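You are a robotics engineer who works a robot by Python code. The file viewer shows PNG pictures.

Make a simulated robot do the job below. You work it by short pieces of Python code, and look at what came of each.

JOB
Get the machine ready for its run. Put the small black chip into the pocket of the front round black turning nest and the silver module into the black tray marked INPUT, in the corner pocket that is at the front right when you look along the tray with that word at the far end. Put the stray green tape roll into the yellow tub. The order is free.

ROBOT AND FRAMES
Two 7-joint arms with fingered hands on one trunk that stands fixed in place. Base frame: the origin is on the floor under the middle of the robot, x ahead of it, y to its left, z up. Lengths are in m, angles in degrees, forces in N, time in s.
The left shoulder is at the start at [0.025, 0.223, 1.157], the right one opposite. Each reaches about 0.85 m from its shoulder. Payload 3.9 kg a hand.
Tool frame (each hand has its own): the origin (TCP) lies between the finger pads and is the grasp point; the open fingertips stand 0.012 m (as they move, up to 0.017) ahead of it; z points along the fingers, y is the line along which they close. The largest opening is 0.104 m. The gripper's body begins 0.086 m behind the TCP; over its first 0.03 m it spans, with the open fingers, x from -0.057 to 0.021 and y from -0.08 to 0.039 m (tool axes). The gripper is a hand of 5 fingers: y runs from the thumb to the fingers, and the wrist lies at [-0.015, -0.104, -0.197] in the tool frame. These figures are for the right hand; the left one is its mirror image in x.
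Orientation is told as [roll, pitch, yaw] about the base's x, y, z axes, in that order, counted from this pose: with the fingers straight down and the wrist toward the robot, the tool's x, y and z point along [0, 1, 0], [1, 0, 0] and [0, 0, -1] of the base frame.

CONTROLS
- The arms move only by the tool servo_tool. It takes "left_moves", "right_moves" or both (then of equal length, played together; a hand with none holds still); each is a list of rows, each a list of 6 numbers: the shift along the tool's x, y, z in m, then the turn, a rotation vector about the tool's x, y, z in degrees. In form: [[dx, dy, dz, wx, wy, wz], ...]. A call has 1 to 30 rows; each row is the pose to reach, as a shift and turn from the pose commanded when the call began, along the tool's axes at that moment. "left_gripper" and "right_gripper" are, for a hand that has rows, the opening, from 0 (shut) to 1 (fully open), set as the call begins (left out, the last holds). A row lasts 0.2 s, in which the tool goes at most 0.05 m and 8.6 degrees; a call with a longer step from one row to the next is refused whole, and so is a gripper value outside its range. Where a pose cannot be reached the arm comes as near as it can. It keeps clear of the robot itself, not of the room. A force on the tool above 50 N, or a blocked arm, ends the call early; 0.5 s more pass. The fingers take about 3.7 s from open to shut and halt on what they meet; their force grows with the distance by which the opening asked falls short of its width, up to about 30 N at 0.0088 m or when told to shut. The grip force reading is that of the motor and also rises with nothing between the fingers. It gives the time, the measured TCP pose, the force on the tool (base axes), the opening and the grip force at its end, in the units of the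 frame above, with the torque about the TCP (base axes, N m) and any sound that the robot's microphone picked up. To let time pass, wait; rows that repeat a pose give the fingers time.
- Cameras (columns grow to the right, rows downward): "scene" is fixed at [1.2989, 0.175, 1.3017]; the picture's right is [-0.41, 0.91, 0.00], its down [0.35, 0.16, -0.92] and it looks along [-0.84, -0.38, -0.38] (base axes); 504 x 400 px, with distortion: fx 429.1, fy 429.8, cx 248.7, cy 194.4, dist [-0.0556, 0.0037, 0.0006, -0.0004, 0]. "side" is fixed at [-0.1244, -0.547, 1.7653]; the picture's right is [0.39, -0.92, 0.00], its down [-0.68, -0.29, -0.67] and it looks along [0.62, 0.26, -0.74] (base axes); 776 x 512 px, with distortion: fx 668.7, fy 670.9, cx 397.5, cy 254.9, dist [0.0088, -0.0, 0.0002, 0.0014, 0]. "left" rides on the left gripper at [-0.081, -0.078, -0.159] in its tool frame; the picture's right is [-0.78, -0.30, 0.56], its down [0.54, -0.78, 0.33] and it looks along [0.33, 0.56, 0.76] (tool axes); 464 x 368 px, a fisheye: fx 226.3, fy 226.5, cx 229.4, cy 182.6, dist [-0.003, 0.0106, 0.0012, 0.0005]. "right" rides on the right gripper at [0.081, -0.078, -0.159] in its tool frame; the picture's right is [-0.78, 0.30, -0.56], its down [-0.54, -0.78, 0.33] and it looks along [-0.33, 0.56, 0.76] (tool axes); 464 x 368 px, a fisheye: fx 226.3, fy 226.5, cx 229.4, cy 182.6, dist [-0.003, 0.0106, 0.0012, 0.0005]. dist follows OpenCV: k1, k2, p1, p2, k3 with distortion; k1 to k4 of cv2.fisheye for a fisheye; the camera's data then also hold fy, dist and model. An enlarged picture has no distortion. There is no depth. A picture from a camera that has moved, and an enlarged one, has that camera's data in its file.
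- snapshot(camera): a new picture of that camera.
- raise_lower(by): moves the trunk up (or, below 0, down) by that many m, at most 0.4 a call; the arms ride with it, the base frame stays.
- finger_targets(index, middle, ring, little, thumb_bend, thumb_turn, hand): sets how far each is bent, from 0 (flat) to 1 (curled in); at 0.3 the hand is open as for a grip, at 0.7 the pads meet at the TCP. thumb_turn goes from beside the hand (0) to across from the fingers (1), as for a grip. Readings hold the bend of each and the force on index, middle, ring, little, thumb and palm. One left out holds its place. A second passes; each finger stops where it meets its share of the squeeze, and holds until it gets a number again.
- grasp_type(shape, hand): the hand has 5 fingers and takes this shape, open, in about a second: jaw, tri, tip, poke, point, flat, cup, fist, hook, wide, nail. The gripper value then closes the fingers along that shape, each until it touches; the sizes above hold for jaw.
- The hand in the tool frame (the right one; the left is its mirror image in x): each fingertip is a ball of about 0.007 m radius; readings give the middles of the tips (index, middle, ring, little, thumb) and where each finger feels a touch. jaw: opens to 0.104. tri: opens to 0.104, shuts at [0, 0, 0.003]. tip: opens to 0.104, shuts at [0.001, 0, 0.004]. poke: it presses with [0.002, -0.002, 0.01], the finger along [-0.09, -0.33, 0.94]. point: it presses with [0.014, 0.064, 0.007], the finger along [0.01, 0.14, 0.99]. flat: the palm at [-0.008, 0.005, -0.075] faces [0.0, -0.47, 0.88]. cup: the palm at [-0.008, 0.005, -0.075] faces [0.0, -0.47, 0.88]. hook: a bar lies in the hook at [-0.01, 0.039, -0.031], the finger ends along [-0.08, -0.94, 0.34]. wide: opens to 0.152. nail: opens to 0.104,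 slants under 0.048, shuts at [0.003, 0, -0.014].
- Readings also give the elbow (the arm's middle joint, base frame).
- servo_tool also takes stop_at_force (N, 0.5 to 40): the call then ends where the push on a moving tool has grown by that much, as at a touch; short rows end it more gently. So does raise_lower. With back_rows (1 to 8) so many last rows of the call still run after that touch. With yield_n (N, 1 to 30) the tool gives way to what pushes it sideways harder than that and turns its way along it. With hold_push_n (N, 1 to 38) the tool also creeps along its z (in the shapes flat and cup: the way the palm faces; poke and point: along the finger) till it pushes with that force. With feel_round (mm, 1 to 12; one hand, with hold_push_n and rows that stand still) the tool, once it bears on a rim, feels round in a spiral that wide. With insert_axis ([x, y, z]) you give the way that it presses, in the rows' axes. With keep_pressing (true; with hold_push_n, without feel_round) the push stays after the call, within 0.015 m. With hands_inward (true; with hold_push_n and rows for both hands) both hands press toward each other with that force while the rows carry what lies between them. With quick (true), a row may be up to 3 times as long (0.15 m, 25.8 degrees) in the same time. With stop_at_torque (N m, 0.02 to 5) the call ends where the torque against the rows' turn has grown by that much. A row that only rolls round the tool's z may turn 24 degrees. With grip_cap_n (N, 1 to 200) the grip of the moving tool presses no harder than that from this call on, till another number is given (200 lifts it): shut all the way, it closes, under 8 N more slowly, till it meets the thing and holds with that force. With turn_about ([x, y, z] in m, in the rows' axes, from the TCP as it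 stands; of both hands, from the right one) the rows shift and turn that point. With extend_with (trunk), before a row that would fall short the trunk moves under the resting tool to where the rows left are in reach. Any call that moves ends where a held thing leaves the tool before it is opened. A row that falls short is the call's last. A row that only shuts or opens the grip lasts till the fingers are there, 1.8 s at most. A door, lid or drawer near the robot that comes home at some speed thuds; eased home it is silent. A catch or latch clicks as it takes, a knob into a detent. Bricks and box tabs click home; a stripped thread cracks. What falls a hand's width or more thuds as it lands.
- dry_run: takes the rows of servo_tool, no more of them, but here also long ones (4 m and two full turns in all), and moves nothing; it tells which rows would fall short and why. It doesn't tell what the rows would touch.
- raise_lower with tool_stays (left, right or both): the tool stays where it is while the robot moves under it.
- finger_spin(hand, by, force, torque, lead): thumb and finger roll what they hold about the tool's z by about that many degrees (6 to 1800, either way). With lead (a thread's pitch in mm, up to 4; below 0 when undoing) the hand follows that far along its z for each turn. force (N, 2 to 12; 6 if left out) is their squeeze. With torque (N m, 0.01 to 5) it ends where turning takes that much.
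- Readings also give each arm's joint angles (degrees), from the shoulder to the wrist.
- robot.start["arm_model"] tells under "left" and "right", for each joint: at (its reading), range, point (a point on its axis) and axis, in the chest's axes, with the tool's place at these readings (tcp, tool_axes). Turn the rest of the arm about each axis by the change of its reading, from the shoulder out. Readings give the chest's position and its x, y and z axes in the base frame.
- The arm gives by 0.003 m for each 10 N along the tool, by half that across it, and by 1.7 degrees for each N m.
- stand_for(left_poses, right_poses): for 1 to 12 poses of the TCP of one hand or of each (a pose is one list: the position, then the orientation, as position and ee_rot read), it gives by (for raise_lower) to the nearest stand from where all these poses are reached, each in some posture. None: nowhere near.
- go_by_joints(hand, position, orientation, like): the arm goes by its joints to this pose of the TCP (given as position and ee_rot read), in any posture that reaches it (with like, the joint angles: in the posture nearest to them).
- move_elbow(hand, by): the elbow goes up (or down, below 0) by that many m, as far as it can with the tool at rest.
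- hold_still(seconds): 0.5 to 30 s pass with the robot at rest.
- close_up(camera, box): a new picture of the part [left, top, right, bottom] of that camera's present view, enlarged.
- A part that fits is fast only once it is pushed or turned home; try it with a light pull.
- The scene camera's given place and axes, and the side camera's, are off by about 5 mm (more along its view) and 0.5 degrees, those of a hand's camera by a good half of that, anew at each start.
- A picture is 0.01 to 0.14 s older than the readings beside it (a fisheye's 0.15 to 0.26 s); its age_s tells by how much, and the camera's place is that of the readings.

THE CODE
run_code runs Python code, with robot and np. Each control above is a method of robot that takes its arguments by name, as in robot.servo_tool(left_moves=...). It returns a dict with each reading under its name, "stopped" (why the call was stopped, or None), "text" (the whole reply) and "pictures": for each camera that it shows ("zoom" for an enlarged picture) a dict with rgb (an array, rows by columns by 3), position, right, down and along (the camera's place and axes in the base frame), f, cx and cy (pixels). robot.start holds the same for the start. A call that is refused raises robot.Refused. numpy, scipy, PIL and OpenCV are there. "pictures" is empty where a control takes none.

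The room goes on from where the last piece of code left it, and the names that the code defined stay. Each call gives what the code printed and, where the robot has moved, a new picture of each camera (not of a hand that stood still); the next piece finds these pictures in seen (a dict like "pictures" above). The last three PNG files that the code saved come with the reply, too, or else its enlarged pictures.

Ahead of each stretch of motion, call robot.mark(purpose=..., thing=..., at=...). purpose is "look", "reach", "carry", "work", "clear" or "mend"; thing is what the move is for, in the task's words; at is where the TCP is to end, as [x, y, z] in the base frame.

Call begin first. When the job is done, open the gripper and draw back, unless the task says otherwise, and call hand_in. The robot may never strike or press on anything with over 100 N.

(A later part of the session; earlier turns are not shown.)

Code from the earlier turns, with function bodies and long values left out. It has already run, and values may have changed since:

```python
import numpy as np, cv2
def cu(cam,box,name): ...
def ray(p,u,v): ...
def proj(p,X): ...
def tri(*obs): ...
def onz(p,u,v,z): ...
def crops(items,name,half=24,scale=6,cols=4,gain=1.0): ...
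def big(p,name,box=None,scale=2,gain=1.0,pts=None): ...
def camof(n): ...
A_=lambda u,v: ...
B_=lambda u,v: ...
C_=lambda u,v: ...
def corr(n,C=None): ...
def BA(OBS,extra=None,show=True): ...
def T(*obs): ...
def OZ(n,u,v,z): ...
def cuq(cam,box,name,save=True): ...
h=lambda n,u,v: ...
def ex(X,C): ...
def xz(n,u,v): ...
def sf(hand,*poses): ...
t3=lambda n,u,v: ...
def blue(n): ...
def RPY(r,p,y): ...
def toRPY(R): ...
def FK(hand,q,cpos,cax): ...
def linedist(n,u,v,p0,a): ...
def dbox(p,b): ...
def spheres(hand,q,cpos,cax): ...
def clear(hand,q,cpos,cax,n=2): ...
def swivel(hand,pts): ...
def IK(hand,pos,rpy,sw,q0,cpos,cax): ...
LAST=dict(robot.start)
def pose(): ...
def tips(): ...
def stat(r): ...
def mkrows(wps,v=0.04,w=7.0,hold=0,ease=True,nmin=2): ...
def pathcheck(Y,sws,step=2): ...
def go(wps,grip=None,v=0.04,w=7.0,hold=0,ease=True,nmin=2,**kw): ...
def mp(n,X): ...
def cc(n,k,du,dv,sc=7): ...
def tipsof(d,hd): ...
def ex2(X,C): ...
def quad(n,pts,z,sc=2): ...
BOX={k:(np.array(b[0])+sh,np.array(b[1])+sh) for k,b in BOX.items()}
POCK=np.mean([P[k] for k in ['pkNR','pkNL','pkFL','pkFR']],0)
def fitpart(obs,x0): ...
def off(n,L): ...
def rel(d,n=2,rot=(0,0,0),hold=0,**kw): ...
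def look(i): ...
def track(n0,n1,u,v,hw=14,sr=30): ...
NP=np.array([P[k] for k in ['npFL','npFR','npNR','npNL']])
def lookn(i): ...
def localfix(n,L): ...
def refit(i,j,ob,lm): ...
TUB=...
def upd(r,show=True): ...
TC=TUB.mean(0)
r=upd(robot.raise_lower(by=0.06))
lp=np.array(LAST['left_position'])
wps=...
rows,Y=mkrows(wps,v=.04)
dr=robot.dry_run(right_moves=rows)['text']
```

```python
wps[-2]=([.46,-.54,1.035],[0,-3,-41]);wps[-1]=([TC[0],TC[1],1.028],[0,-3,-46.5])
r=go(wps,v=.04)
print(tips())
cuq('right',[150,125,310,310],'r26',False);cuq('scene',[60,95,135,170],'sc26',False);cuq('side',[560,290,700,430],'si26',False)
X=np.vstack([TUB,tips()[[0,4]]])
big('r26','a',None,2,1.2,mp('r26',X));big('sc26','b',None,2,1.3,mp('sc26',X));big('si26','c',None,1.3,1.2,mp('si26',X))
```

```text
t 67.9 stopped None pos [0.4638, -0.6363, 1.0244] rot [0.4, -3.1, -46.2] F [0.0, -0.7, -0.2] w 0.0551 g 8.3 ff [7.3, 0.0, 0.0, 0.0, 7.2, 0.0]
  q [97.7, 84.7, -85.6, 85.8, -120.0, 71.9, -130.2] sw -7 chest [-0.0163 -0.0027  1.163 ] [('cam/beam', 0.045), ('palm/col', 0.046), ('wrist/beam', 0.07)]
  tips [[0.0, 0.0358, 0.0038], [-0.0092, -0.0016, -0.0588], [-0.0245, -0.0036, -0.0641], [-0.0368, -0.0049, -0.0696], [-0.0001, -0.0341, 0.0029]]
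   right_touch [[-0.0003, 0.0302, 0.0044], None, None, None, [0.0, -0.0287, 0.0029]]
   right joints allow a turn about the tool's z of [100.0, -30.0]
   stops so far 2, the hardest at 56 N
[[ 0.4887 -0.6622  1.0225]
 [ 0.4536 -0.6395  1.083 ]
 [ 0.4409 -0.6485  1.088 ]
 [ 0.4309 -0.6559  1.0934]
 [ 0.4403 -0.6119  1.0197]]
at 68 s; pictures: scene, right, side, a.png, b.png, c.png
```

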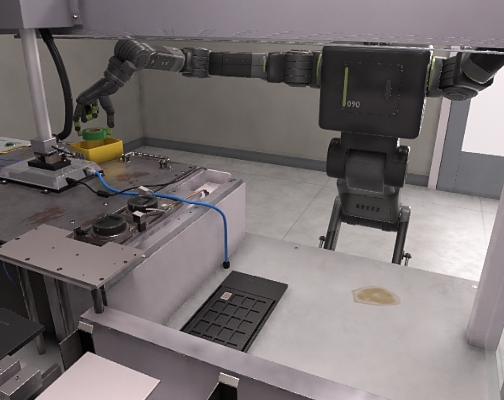

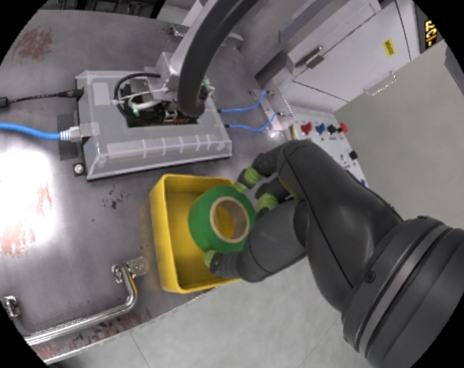

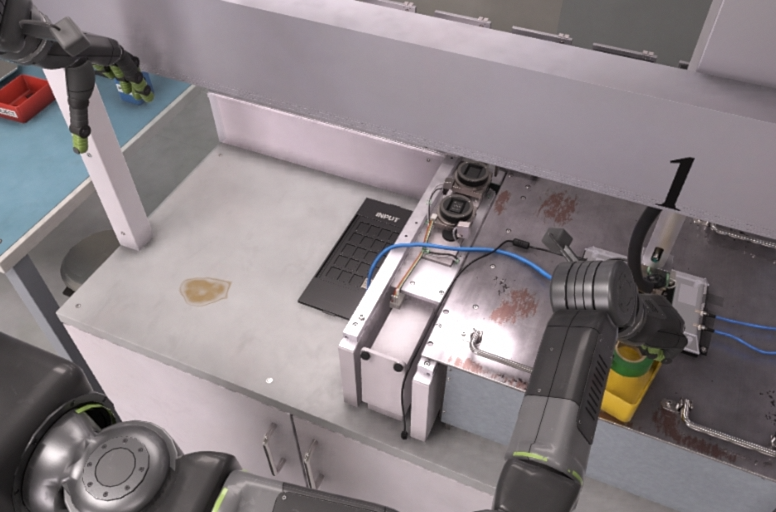

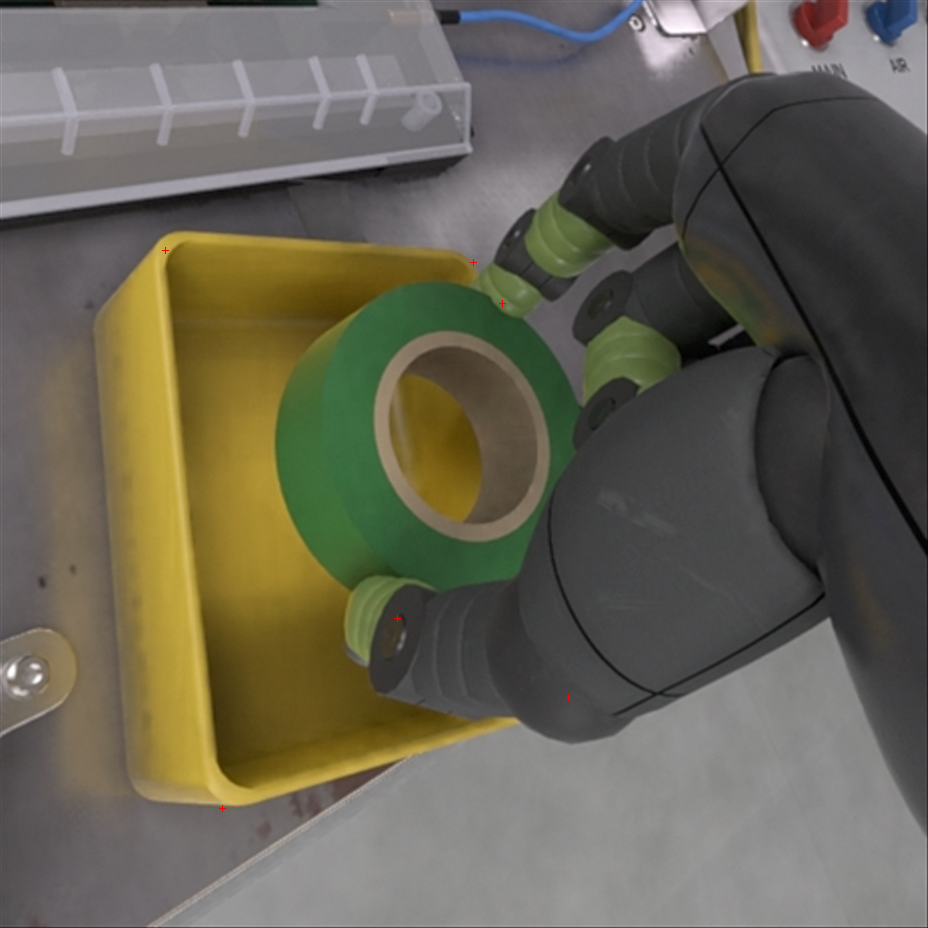

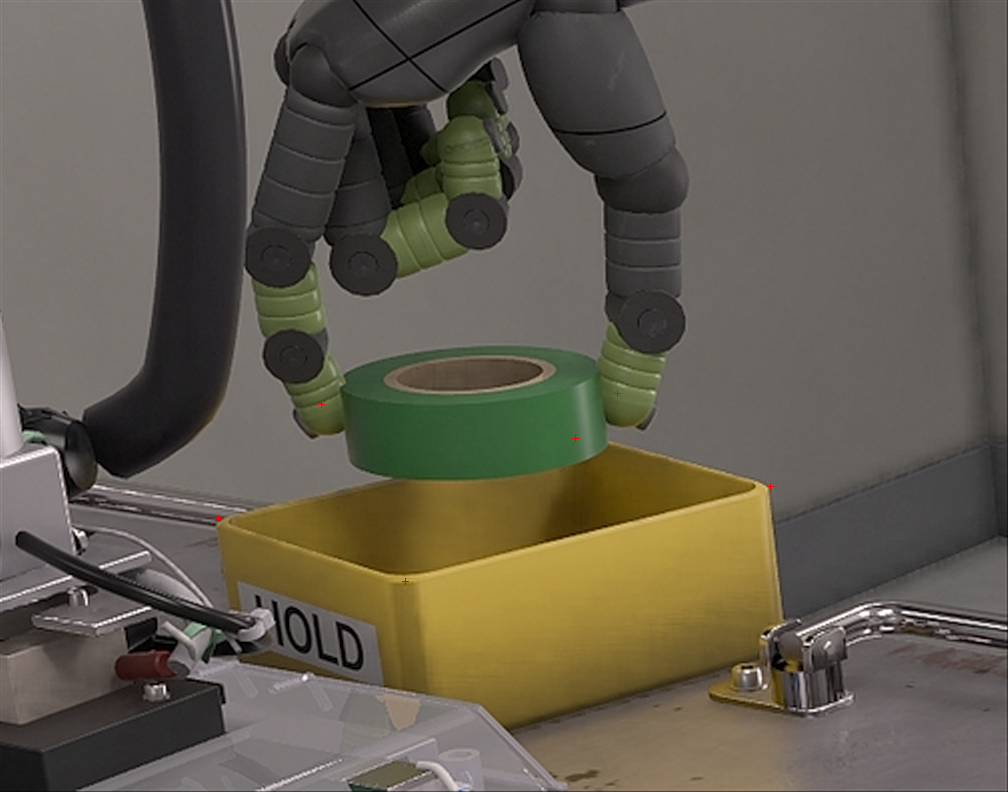

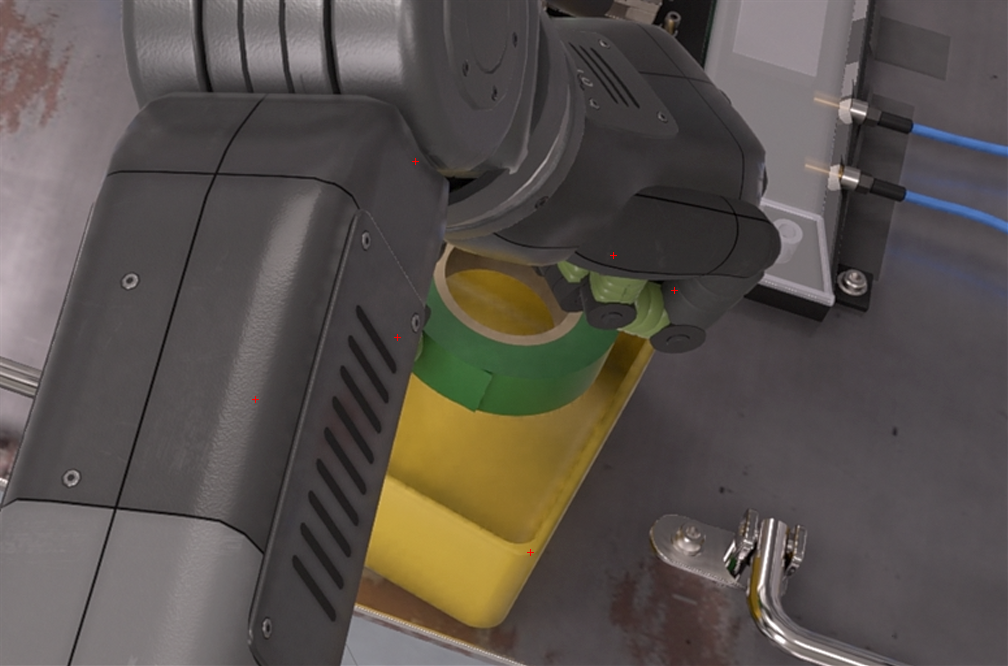

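```python
a=np.radians(-13.6);Rt2=np.array([[np.cos(a),np.sin(a),0],[-np.sin(a),np.cos(a),0],[0,0,1]])
pts={'roll':T(h('sc26',470,374),h('r26',461,435),('si26',511/1.3,291/1.3)),'DIP':T(h('sc26',291,356),h('r26',515,232)),'PIP':T(h('sc26',275,258),h('r26',587,168)),'IP':T(h('sc26',653,324),h('r26',395,637)),'mPIP':T(h('sc26',362,265),h('r26',601,303))}
p,R=pose()
for k,(X,er) in pts.items(): print(k,'tub frame',(Rt2@(X-TC))*1000,'tool',R.T@(X-p)*1000,er)
for n,sc,L in (('r26',2,[(172,330),(190,500),(211,720),(250,250),(400,258),(300,778),(430,742)]),('si_tub',1,[(298,126),(220,248),(350,108),(490,177),(503,213),(417,363),(230,285),(370,368)])):
    print(n,[np.round((Rt2@(OZ(n,u/sc,v/sc,TC[2])-TC))[:2]*1000,1).tolist() for u,v in L])
print('floor corner',T(('si_tub',303,157),h('r26',176,326)))
```

```text
roll tub frame [ 0.7597 -3.275  31.6824] tool [-0.0014  0.7207 -1.6157] [0.0013, 0.0017, 0.0014]
DIP tub frame [ 40.0198 -16.6077  43.2406] tool [  9.9837  41.545  -10.9103] [0.0003, 0.0003]
PIP tub frame [ 41.6345 -14.5675  68.1882] tool [ 12.7462  43.1548 -35.7886] [0.0006, 0.0006]
IP tub frame [-31.6549  28.5929  44.6384] tool [  9.4886 -42.9907 -16.8921] [0.0006, 0.0006]
mPIP tub frame [ 17.659  -16.4243  61.7231] tool [ -1.7729  23.6355 -30.4724] [0.0002, 0.0002]
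r26 [[34.3, 40.2], [0.2, 40.3], [-38.5, 40.9], [52.7, 20.7], [52.7, -18.3], [-51.7, 25.6], [-52.2, -3.1]]
si_tub [[29.5, 38.5], [-38.3, 38.2], [49.3, 26.0], [50.7, -29.6], [38.2, -39.7], [-40.7, -39.1], [-50.6, 28.3], [-52.4, -26.5]]
floor corner (array([ 0.5117, -0.6122,  0.9689]), [0.0036, 0.0036])
at 68 s; pictures: none, as the robot has not moved
```

```python
p,R=pose()
ds=[[.0006,.0007,-z] for z in (.006,.015,.025,.035,.043,.048)]
r=upd(robot.servo_tool(right_moves=[list(map(float,R.T@np.array(d)))+[0,0,0] for d in ds]))
assert np.linalg.norm(r['right_force'])<3
r=rel([0,0,-.012],7,stop_at_force=2.0)
print(tips())
cuq('right',[150,125,310,310],'r27',False);cuq('scene',[60,95,135,170],'sc27',False);cuq('side',[560,290,700,430],'si27',False)
X=np.vstack([TUB,tips()[[0,4]]])
big('r27','a',None,2,1.2,mp('r27',X));big('sc27','b',None,2,1.3,mp('sc27',X));big('si27','c',None,1.3,1.2,mp('si27',X))
```

```text
t 69.5 stopped None pos [0.466, -0.6339, 0.9768] rot [0.5, -3.1, -46.2] F [0.4, 0.2, -0.3] w 0.0549 g 8.0 ff [7.4, 0.1, 0.0, 0.0, 7.5, 0.0]
  q [92.2, 85.2, -88.2, 86.6, -121.6, 65.1, -125.5] sw -1 chest [-0.0163 -0.0028  1.163 ] [('palm/col', 0.044), ('palm/fixt', 0.073), ('cam/beam', 0.092)]
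  tips [[0.0, 0.0358, 0.0038], [-0.0092, -0.0016, -0.0588], [-0.0245, -0.0036, -0.0641], [-0.0368, -0.0049, -0.0696], [0.0008, -0.034, 0.0035]]
   right_touch [[0.0007, 0.031, 0.0037], None, None, None, [0.001, -0.0284, 0.0029]]
   right joints allow a turn about the tool's z of [110.0, -30.0]
   stops so far 2, the hardest at 56 N
t 71.4 stopped stopped in row 7 (right hand): the force on the tool changed by as much as was asked; the commanded pose now lies on the row's line, as far along as the tool got pos [0.4638, -0.6353, 0.9696] rot [0.4, -3.1, -46.2] F [0.5, 0.1, -0.3] w 0.0547 g 7.5 ff [7.1, 0.1, 0.0, 0.0, 7.0, 0.0]
  q [91.3, 85.4, -88.5, 86.7, -121.8, 64.0, -124.8] sw 0 chest [-0.0164 -0.0028  1.163 ] [('palm/col', 0.045), ('palm/fixt', 0.069), ('palm/deck', 0.087)]
  tips [[0.0, 0.0358, 0.0038], [-0.0092, -0.0016, -0.0588], [-0.0245, -0.0036, -0.0641], [-0.0368, -0.0049, -0.0696], [0.0003, -0.0344, 0.0023]]
   right_touch [[0.0005, 0.0313, 0.0043], None, None, None, [0.0003, -0.0292, 0.0027]]
   right joints allow a turn about the tool's z of [110.0, -30.0]
   stops so far 2, the hardest at 56 N
   stopped in row 7 (right hand) the force on the tool changed by as much as was asked; the commanded pose now lies on the row's line, as far along as the tool got
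[[ 0.4887 -0.6612  0.9677]
 [ 0.4536 -0.6385  1.0282]
 [ 0.4409 -0.6475  1.0332]
 [ 0.4309 -0.6549  1.0386]
 [ 0.4403 -0.6104  0.9654]]
at 71 s; pictures: scene, right, side, a.png, b.png, c.png
```

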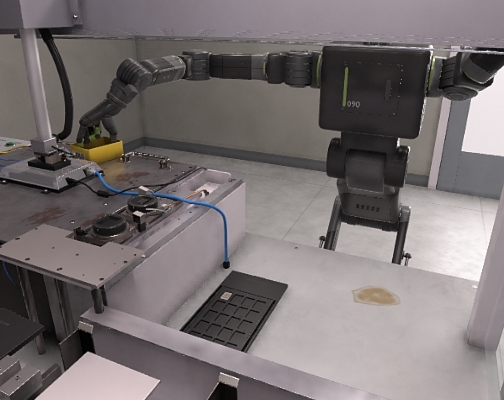

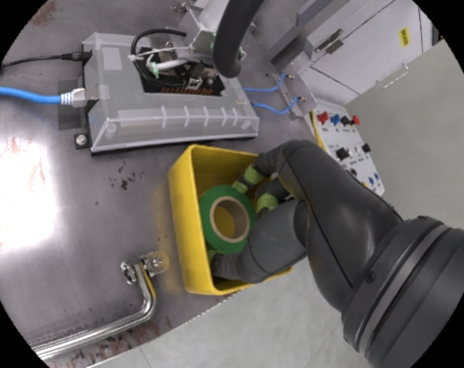

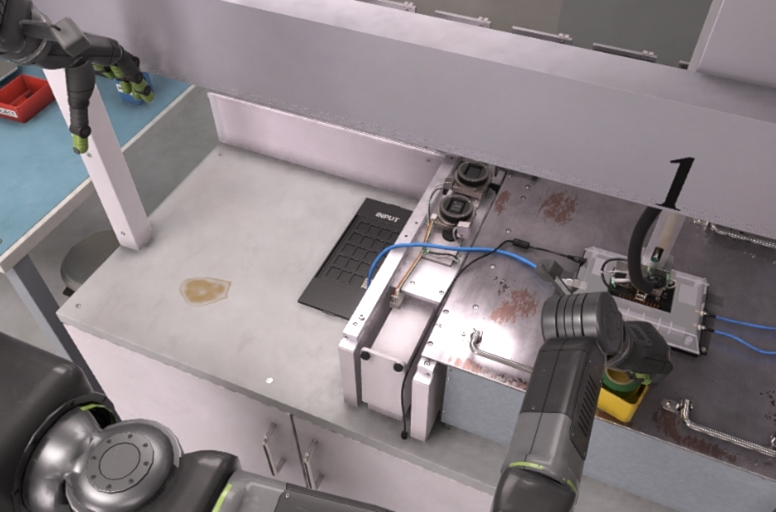

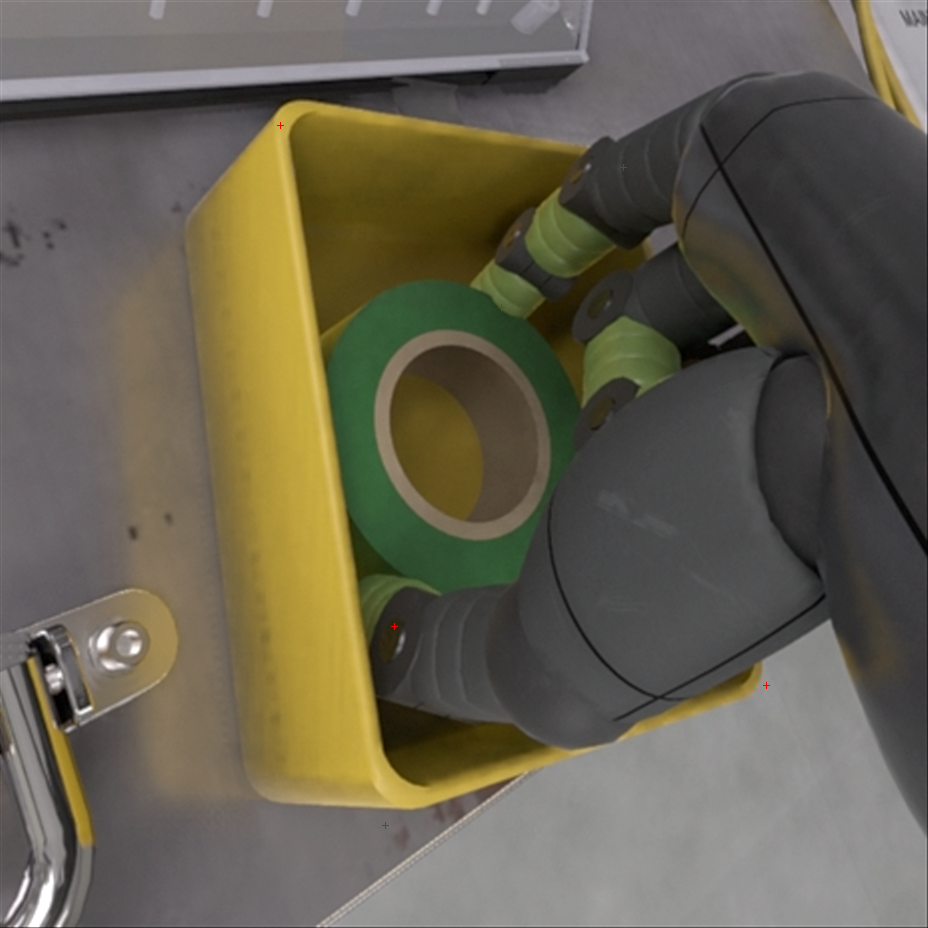

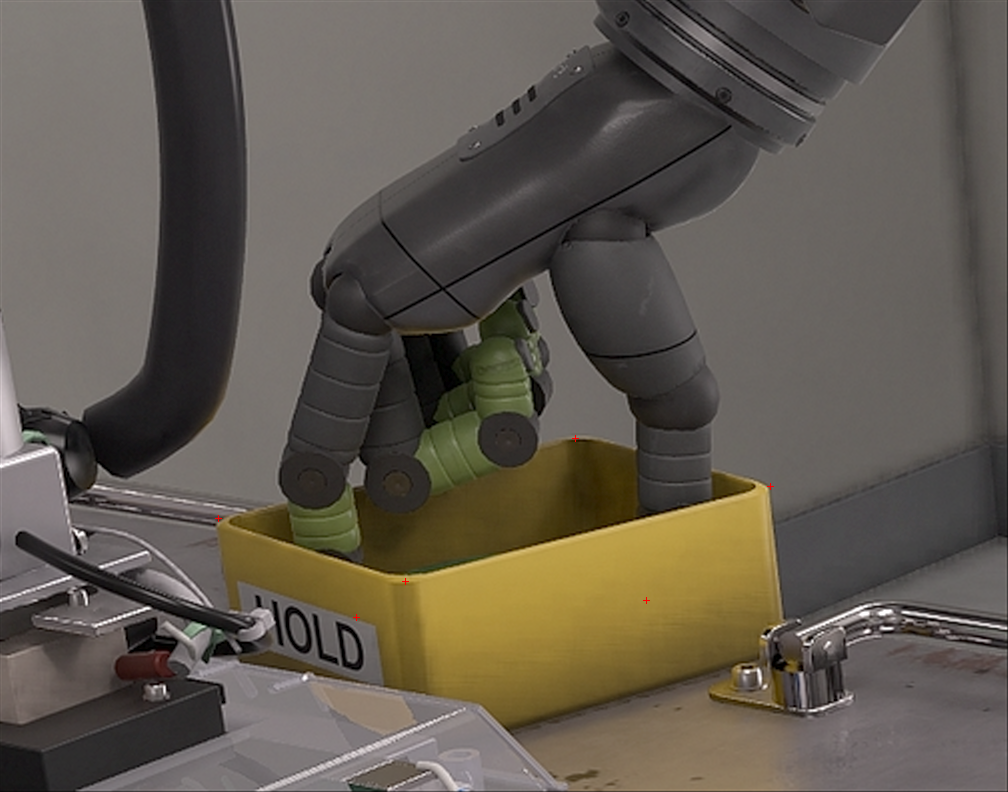

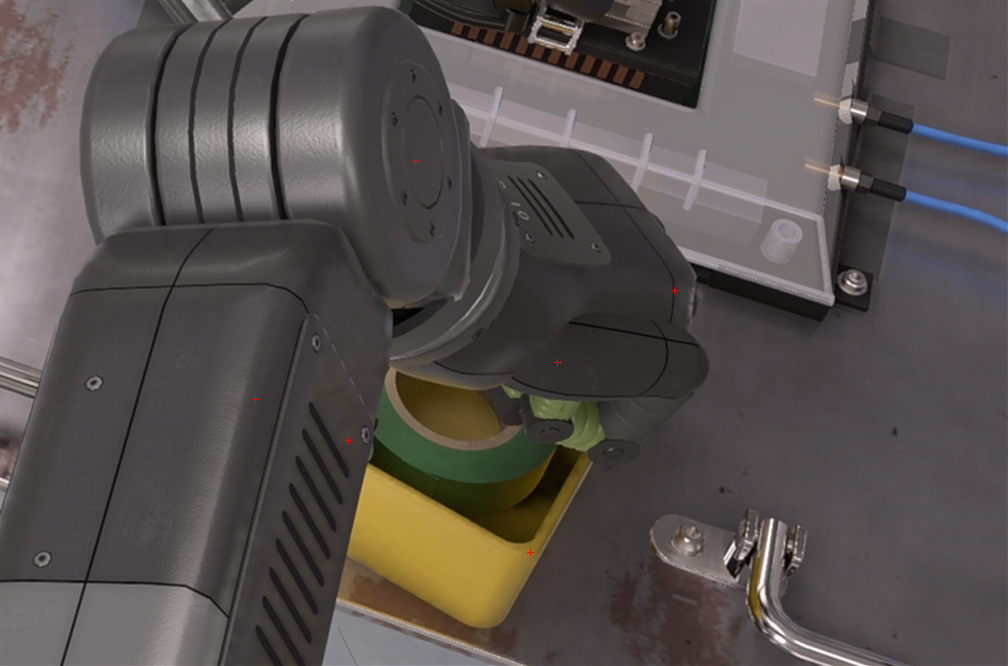

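```python
robot.mark(purpose='clear',thing='green tape roll',at=[.36,-.52,1.10])
r=upd(robot.servo_tool(right_moves=[[0,0,0,0,0,0]],right_gripper=0.0675/0.104))
print(tips())
cuq('right',[150,125,310,310],'r28',False);cuq('scene',[60,95,135,170],'sc28',False)
big('r28','a',None,2,1.2);big('sc28','b',None,2,1.3,mp('sc28',TUB))
```

```text
t 72.9 stopped None pos [0.4637, -0.6353, 0.9698] rot [0.4, -3.1, -46.2] F [0.5, 0.3, 1.1] w 0.0682 g 0.1 ff [0.0, 0.0, 0.0, 0.1, 0.0, 0.0]
  q [91.3, 85.4, -88.5, 86.8, -121.9, 64.0, -124.8] sw 0 chest [-0.0164 -0.0027  1.163 ] [('palm/col', 0.045), ('palm/fixt', 0.069), ('palm/deck', 0.087)]
  tips [[-0.0001, 0.0407, 0.0041], [-0.0091, -0.0041, -0.0476], [-0.0247, -0.0081, -0.0572], [-0.0359, -0.0079, -0.0632], [0.0001, -0.0423, 0.0024]]
   left_mean force [0.1, 0.1, 0.13]
   right_mean force [0.06, 0.03, -0.17]
   right joints allow a turn about the tool's z of [110.0, -30.0]
   stops so far 2, the hardest at 56 N
[[ 0.4919 -0.6648  0.9679]
 [ 0.4523 -0.637   1.017 ]
 [ 0.4379 -0.6446  1.0263]
 [ 0.4297 -0.6523  1.0322]
 [ 0.4346 -0.6048  0.9651]]
at 73 s; pictures: scene, right, side, a.png, b.png
```

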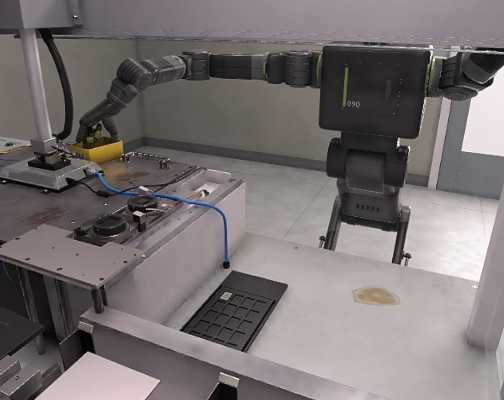

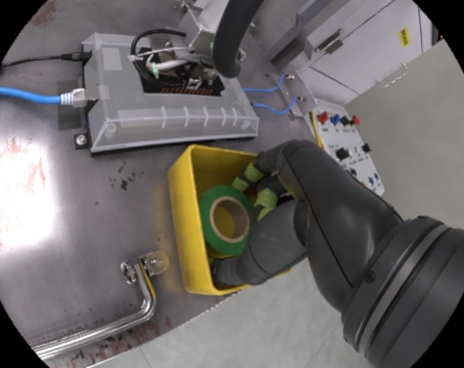

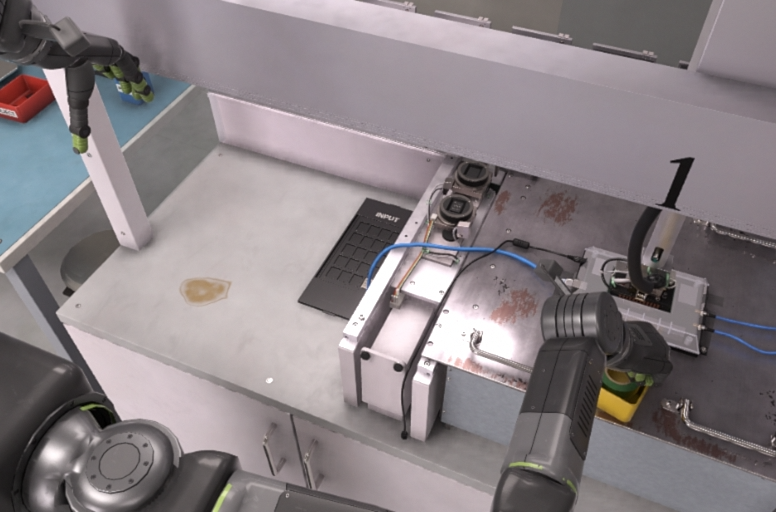

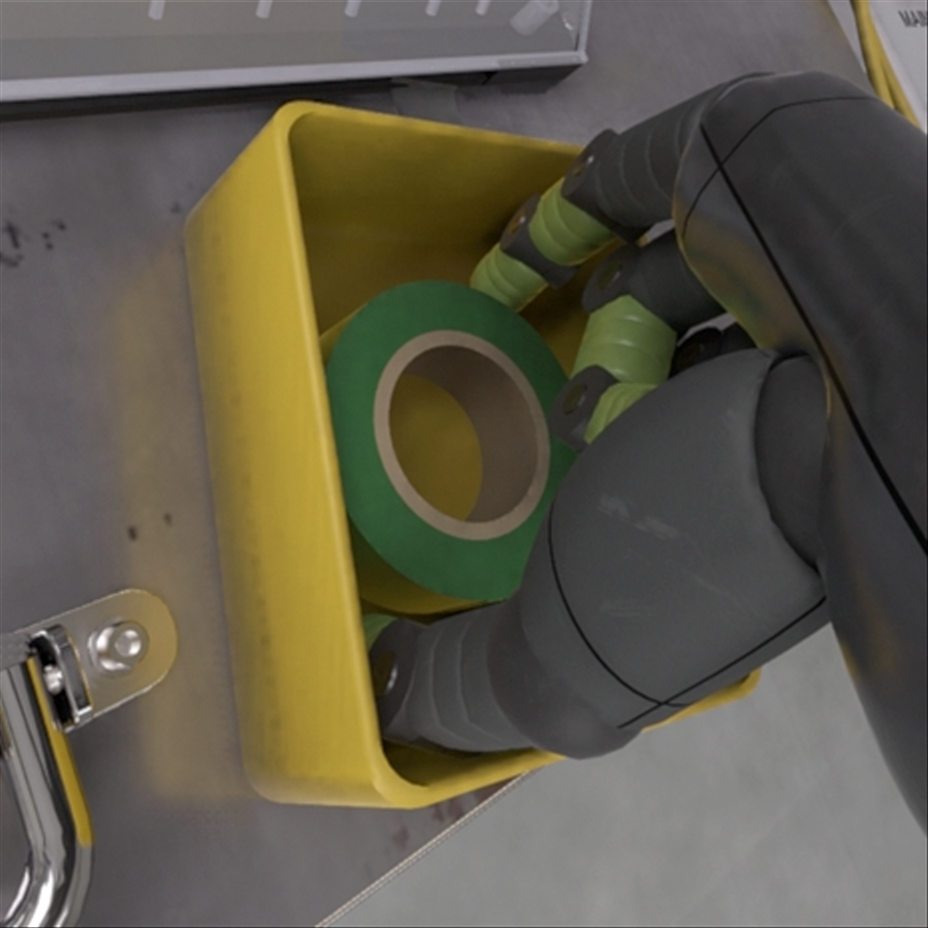

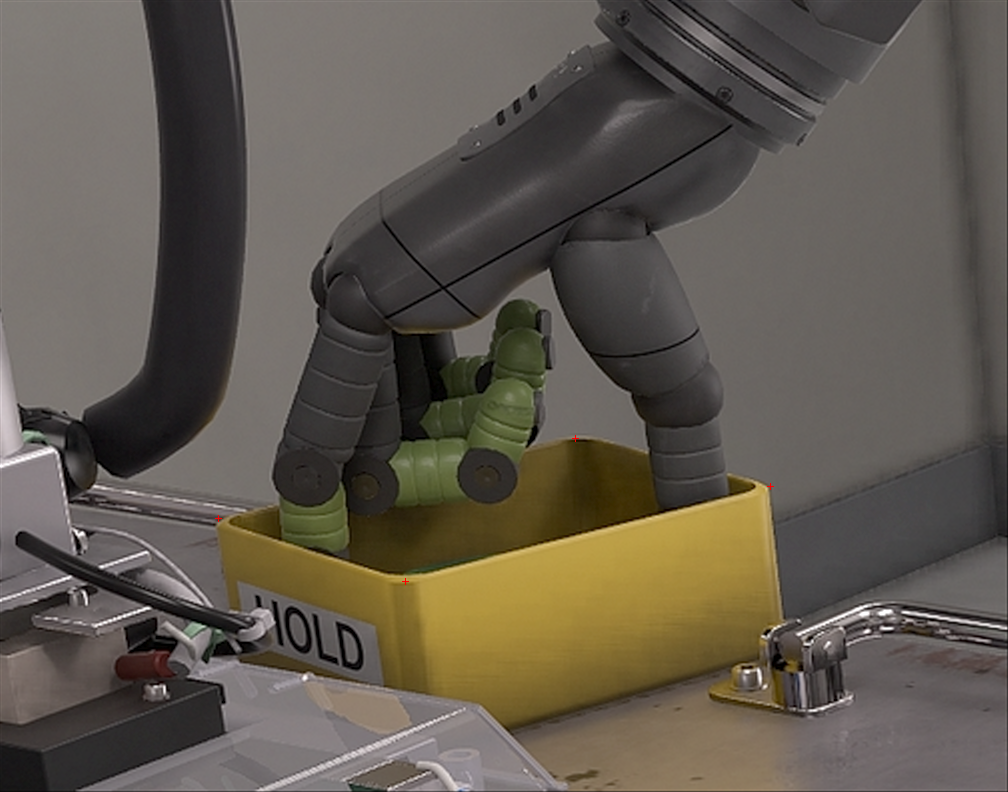

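```python
p,R=pose()
ds=[[.0005,-.0007,z] for z in (.005,.014,.027,.042,.056,.064)]
r=upd(robot.servo_tool(right_moves=[list(map(float,R.T@np.array(d)))+[0,0,0] for d in ds]))
assert not r['stopped']
wps=[([.42,-.59,1.045],[0,-3,-44]),([.33,-.50,1.09],[0,-3,-40])]
rows,Y=mkrows(wps,v=.04);dr=robot.dry_run(right_moves=rows)['text'];print(len(rows),dr);pathcheck(Y,(-20,0),1)
assert dr.startswith('every row')
r=go(wps,v=.04,grip=1.0)
cuq('side',[420,180,490,240],'f_nest',False);cuq('left',[280,90,380,190],'f_tray',False);cuq('side',[540,300,720,440],'f_tub',False)
big('f_nest','a',None,1.3,1.4,mp('f_nest',NP));big('f_tray','b',None,2,1.3);big('f_tub','c',None,1.3,1.1,mp('f_tub',TUB))
```

```text
t 74.7 stopped None pos [0.4651, -0.637, 1.0338] rot [0.4, -3.1, -46.3] F [-0.3, -0.8, -0.4] w 0.0682 g 0.0 ff [0.1, 0.0, 0.0, 0.1, 0.0, 0.0]
  q [96.4, 84.3, -82.5, 85.3, -120.0, 73.4, -131.1] sw -8 chest [-0.0165 -0.0027  1.163 ] [('cam/beam', 0.036), ('palm/col', 0.046), ('wrist/beam', 0.067)]
  tips [[-0.0001, 0.0407, 0.0041], [-0.0091, -0.0035, -0.0465], [-0.0251, -0.0073, -0.0555], [-0.0374, -0.0076, -0.0623], [0.0001, -0.0423, 0.0024]]
   right joints allow a turn about the tool's z of [110.0, -30.0]
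   stops so far 2, the hardest at 56 N
7 every row is in reach
right fingertips at the last pose, as now bent (base frame): [[0.362, -0.525, 1.088], [0.32, -0.501, 1.137], [0.307, -0.511, 1.144], [0.298, -0.52, 1.151], [0.298, -0.471, 1.085]]
sw -20 worst ('cam/beam', 0.039, array([ 0.455, -0.626,  1.036])) ikerr 0.0 qend [ -61.   80.   93.  126. -113.   97. -122.]
sw 0 worst ('cam/beam', 0.039, array([ 0.455, -0.626,  1.036])) ikerr 0.0 qend [  58.  110.  -38.  126. -105.   80. -116.]
t 77.1 stopped None pos [0.3306, -0.4981, 1.0892] rot [-0.1, -2.9, -40.2] F [-0.8, 0.0, 0.6] w 0.0977 g 0.1 ff [0.0, 0.0, 0.0, 0.0, 0.0, 0.0]
  q [104.3, 100.4, -74.3, 126.5, -111.9, 95.0, -120.4] sw -17 chest [-0.0169 -0.0019  1.1643] [('palm/beam', 0.134), ('cam/beam', 0.142), ('flange/beam', 0.175)]
  tips [[-0.0001, 0.0575, 0.0023], [-0.0091, -0.0035, -0.0465], [-0.0251, -0.0073, -0.0555], [-0.0374, -0.0076, -0.0623], [0.0003, -0.059, 0.0024]]
   right joints allow a turn about the tool's z of [30.0, -40.0]
   stops so far 2, the hardest at 56 N
at 78 s; pictures: scene, right, side, a.png, b.png, c.png
```

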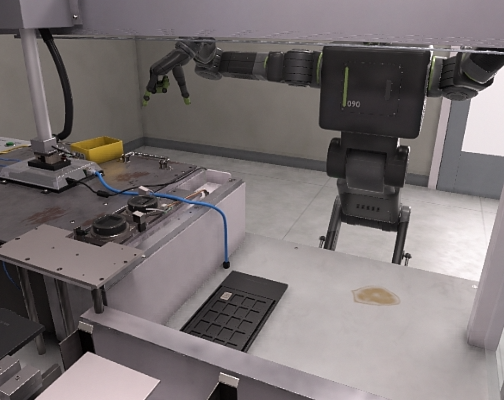

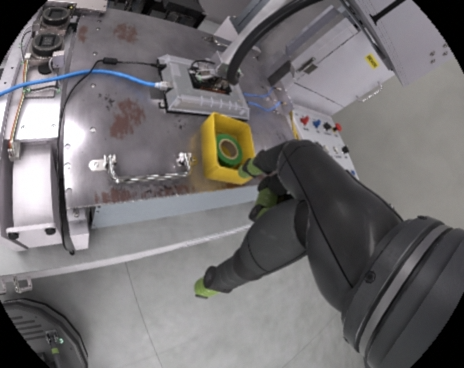

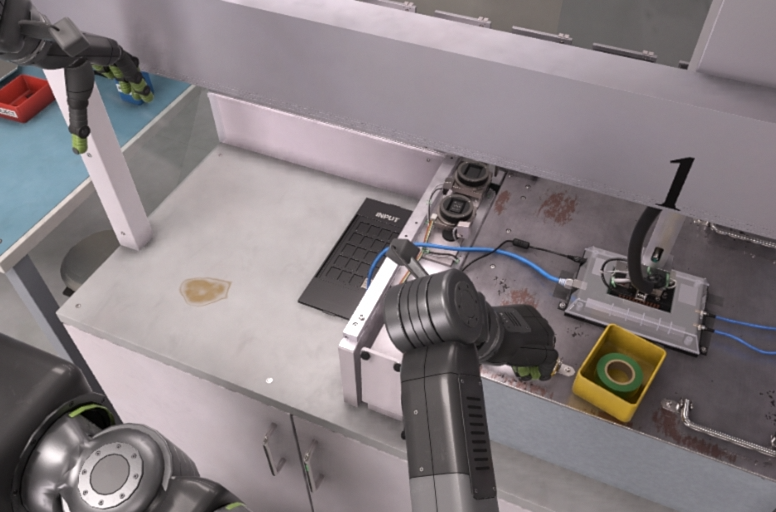

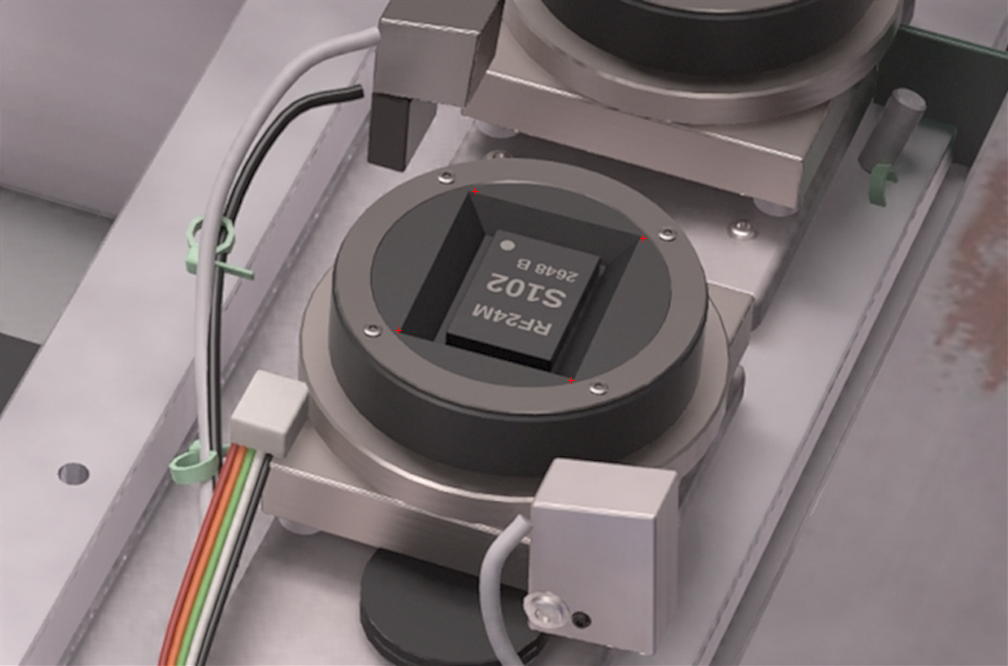

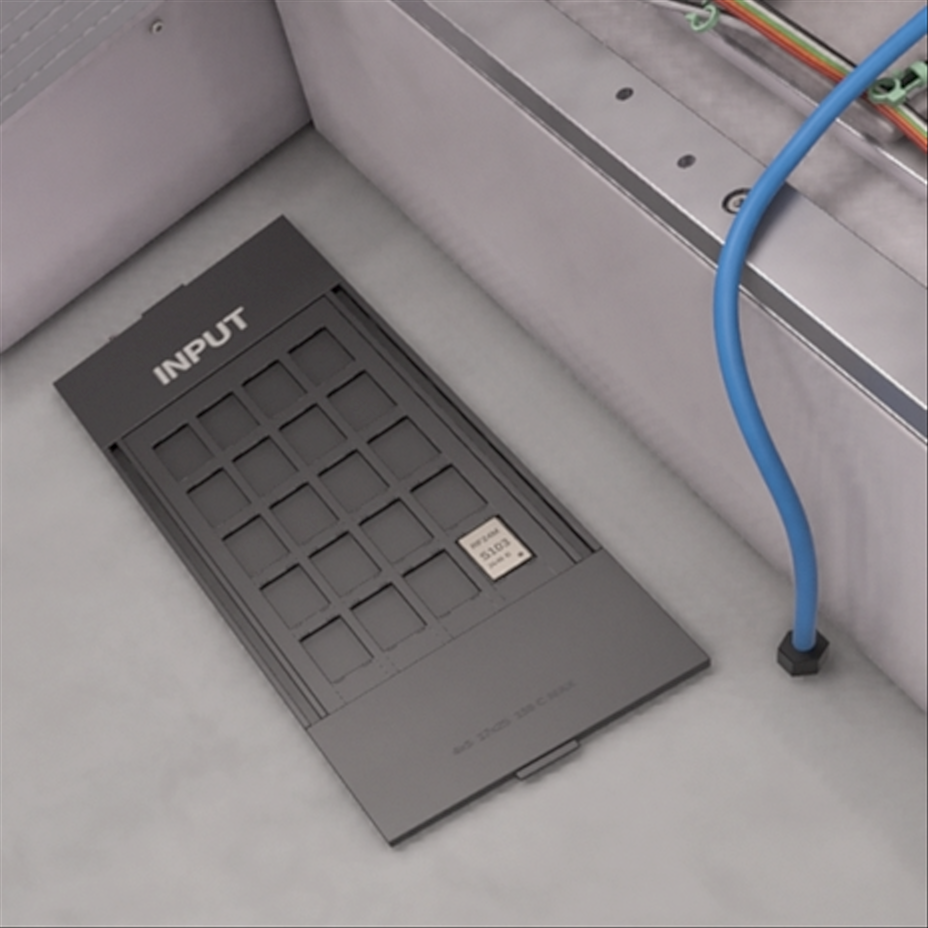

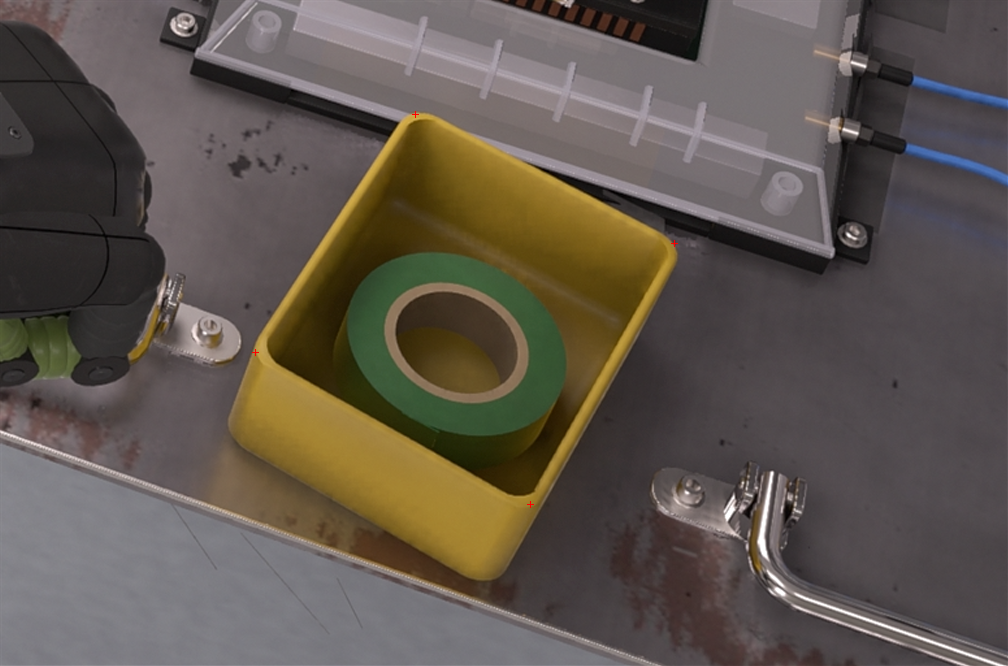

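```python
u,v=mp('Sscene',POCK)[0];cuq('scene',[u-25,v-28,u+25,v+14],'f_mod',False);cuq('side',[440,225,600,310],'f_plug',False)
big('f_mod','a',None,2,1.6);big('f_plug','b',None,1.3,1.1)
```

```text
at 80 s; pictures: a.png, b.png
```

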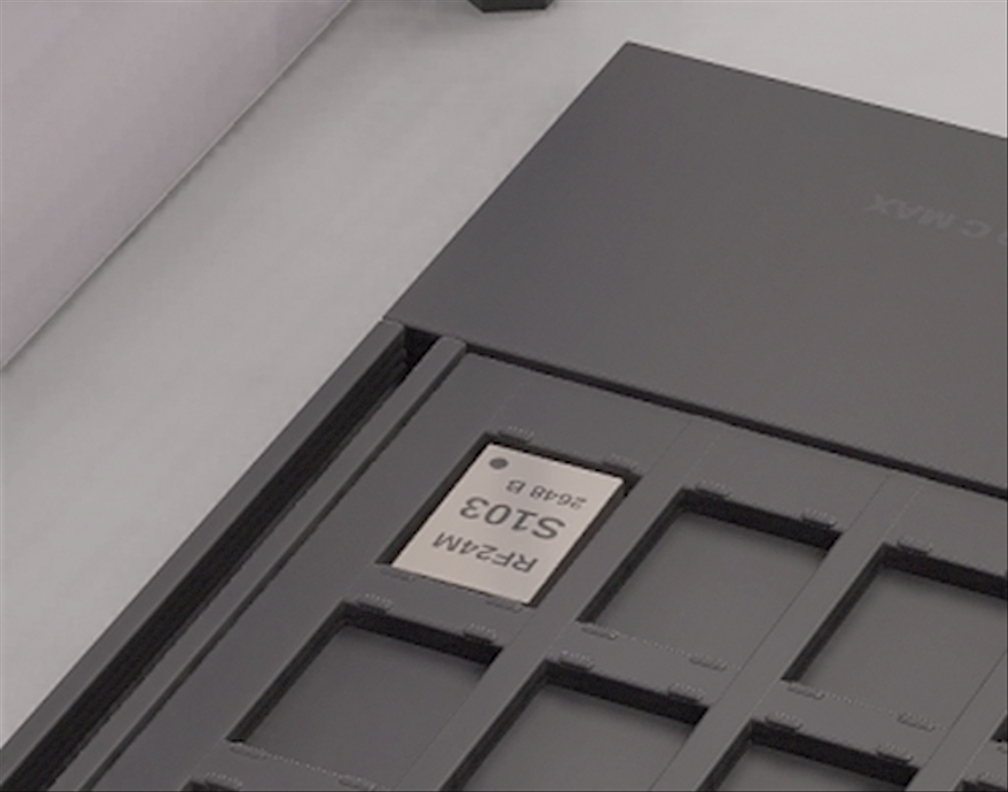

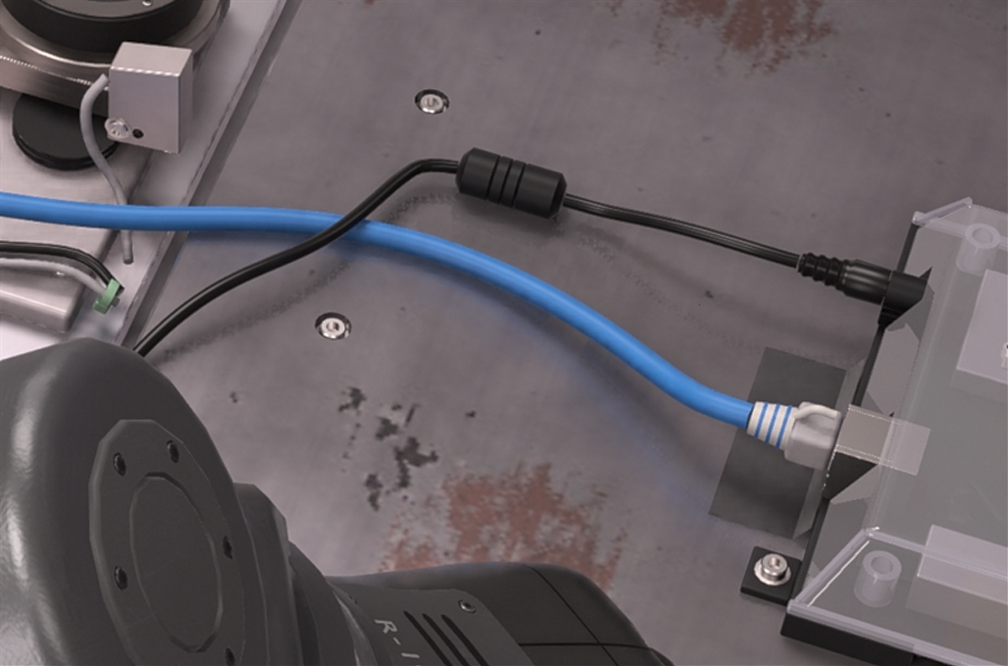

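Request:
hand_in()

```text
Handed in.
```

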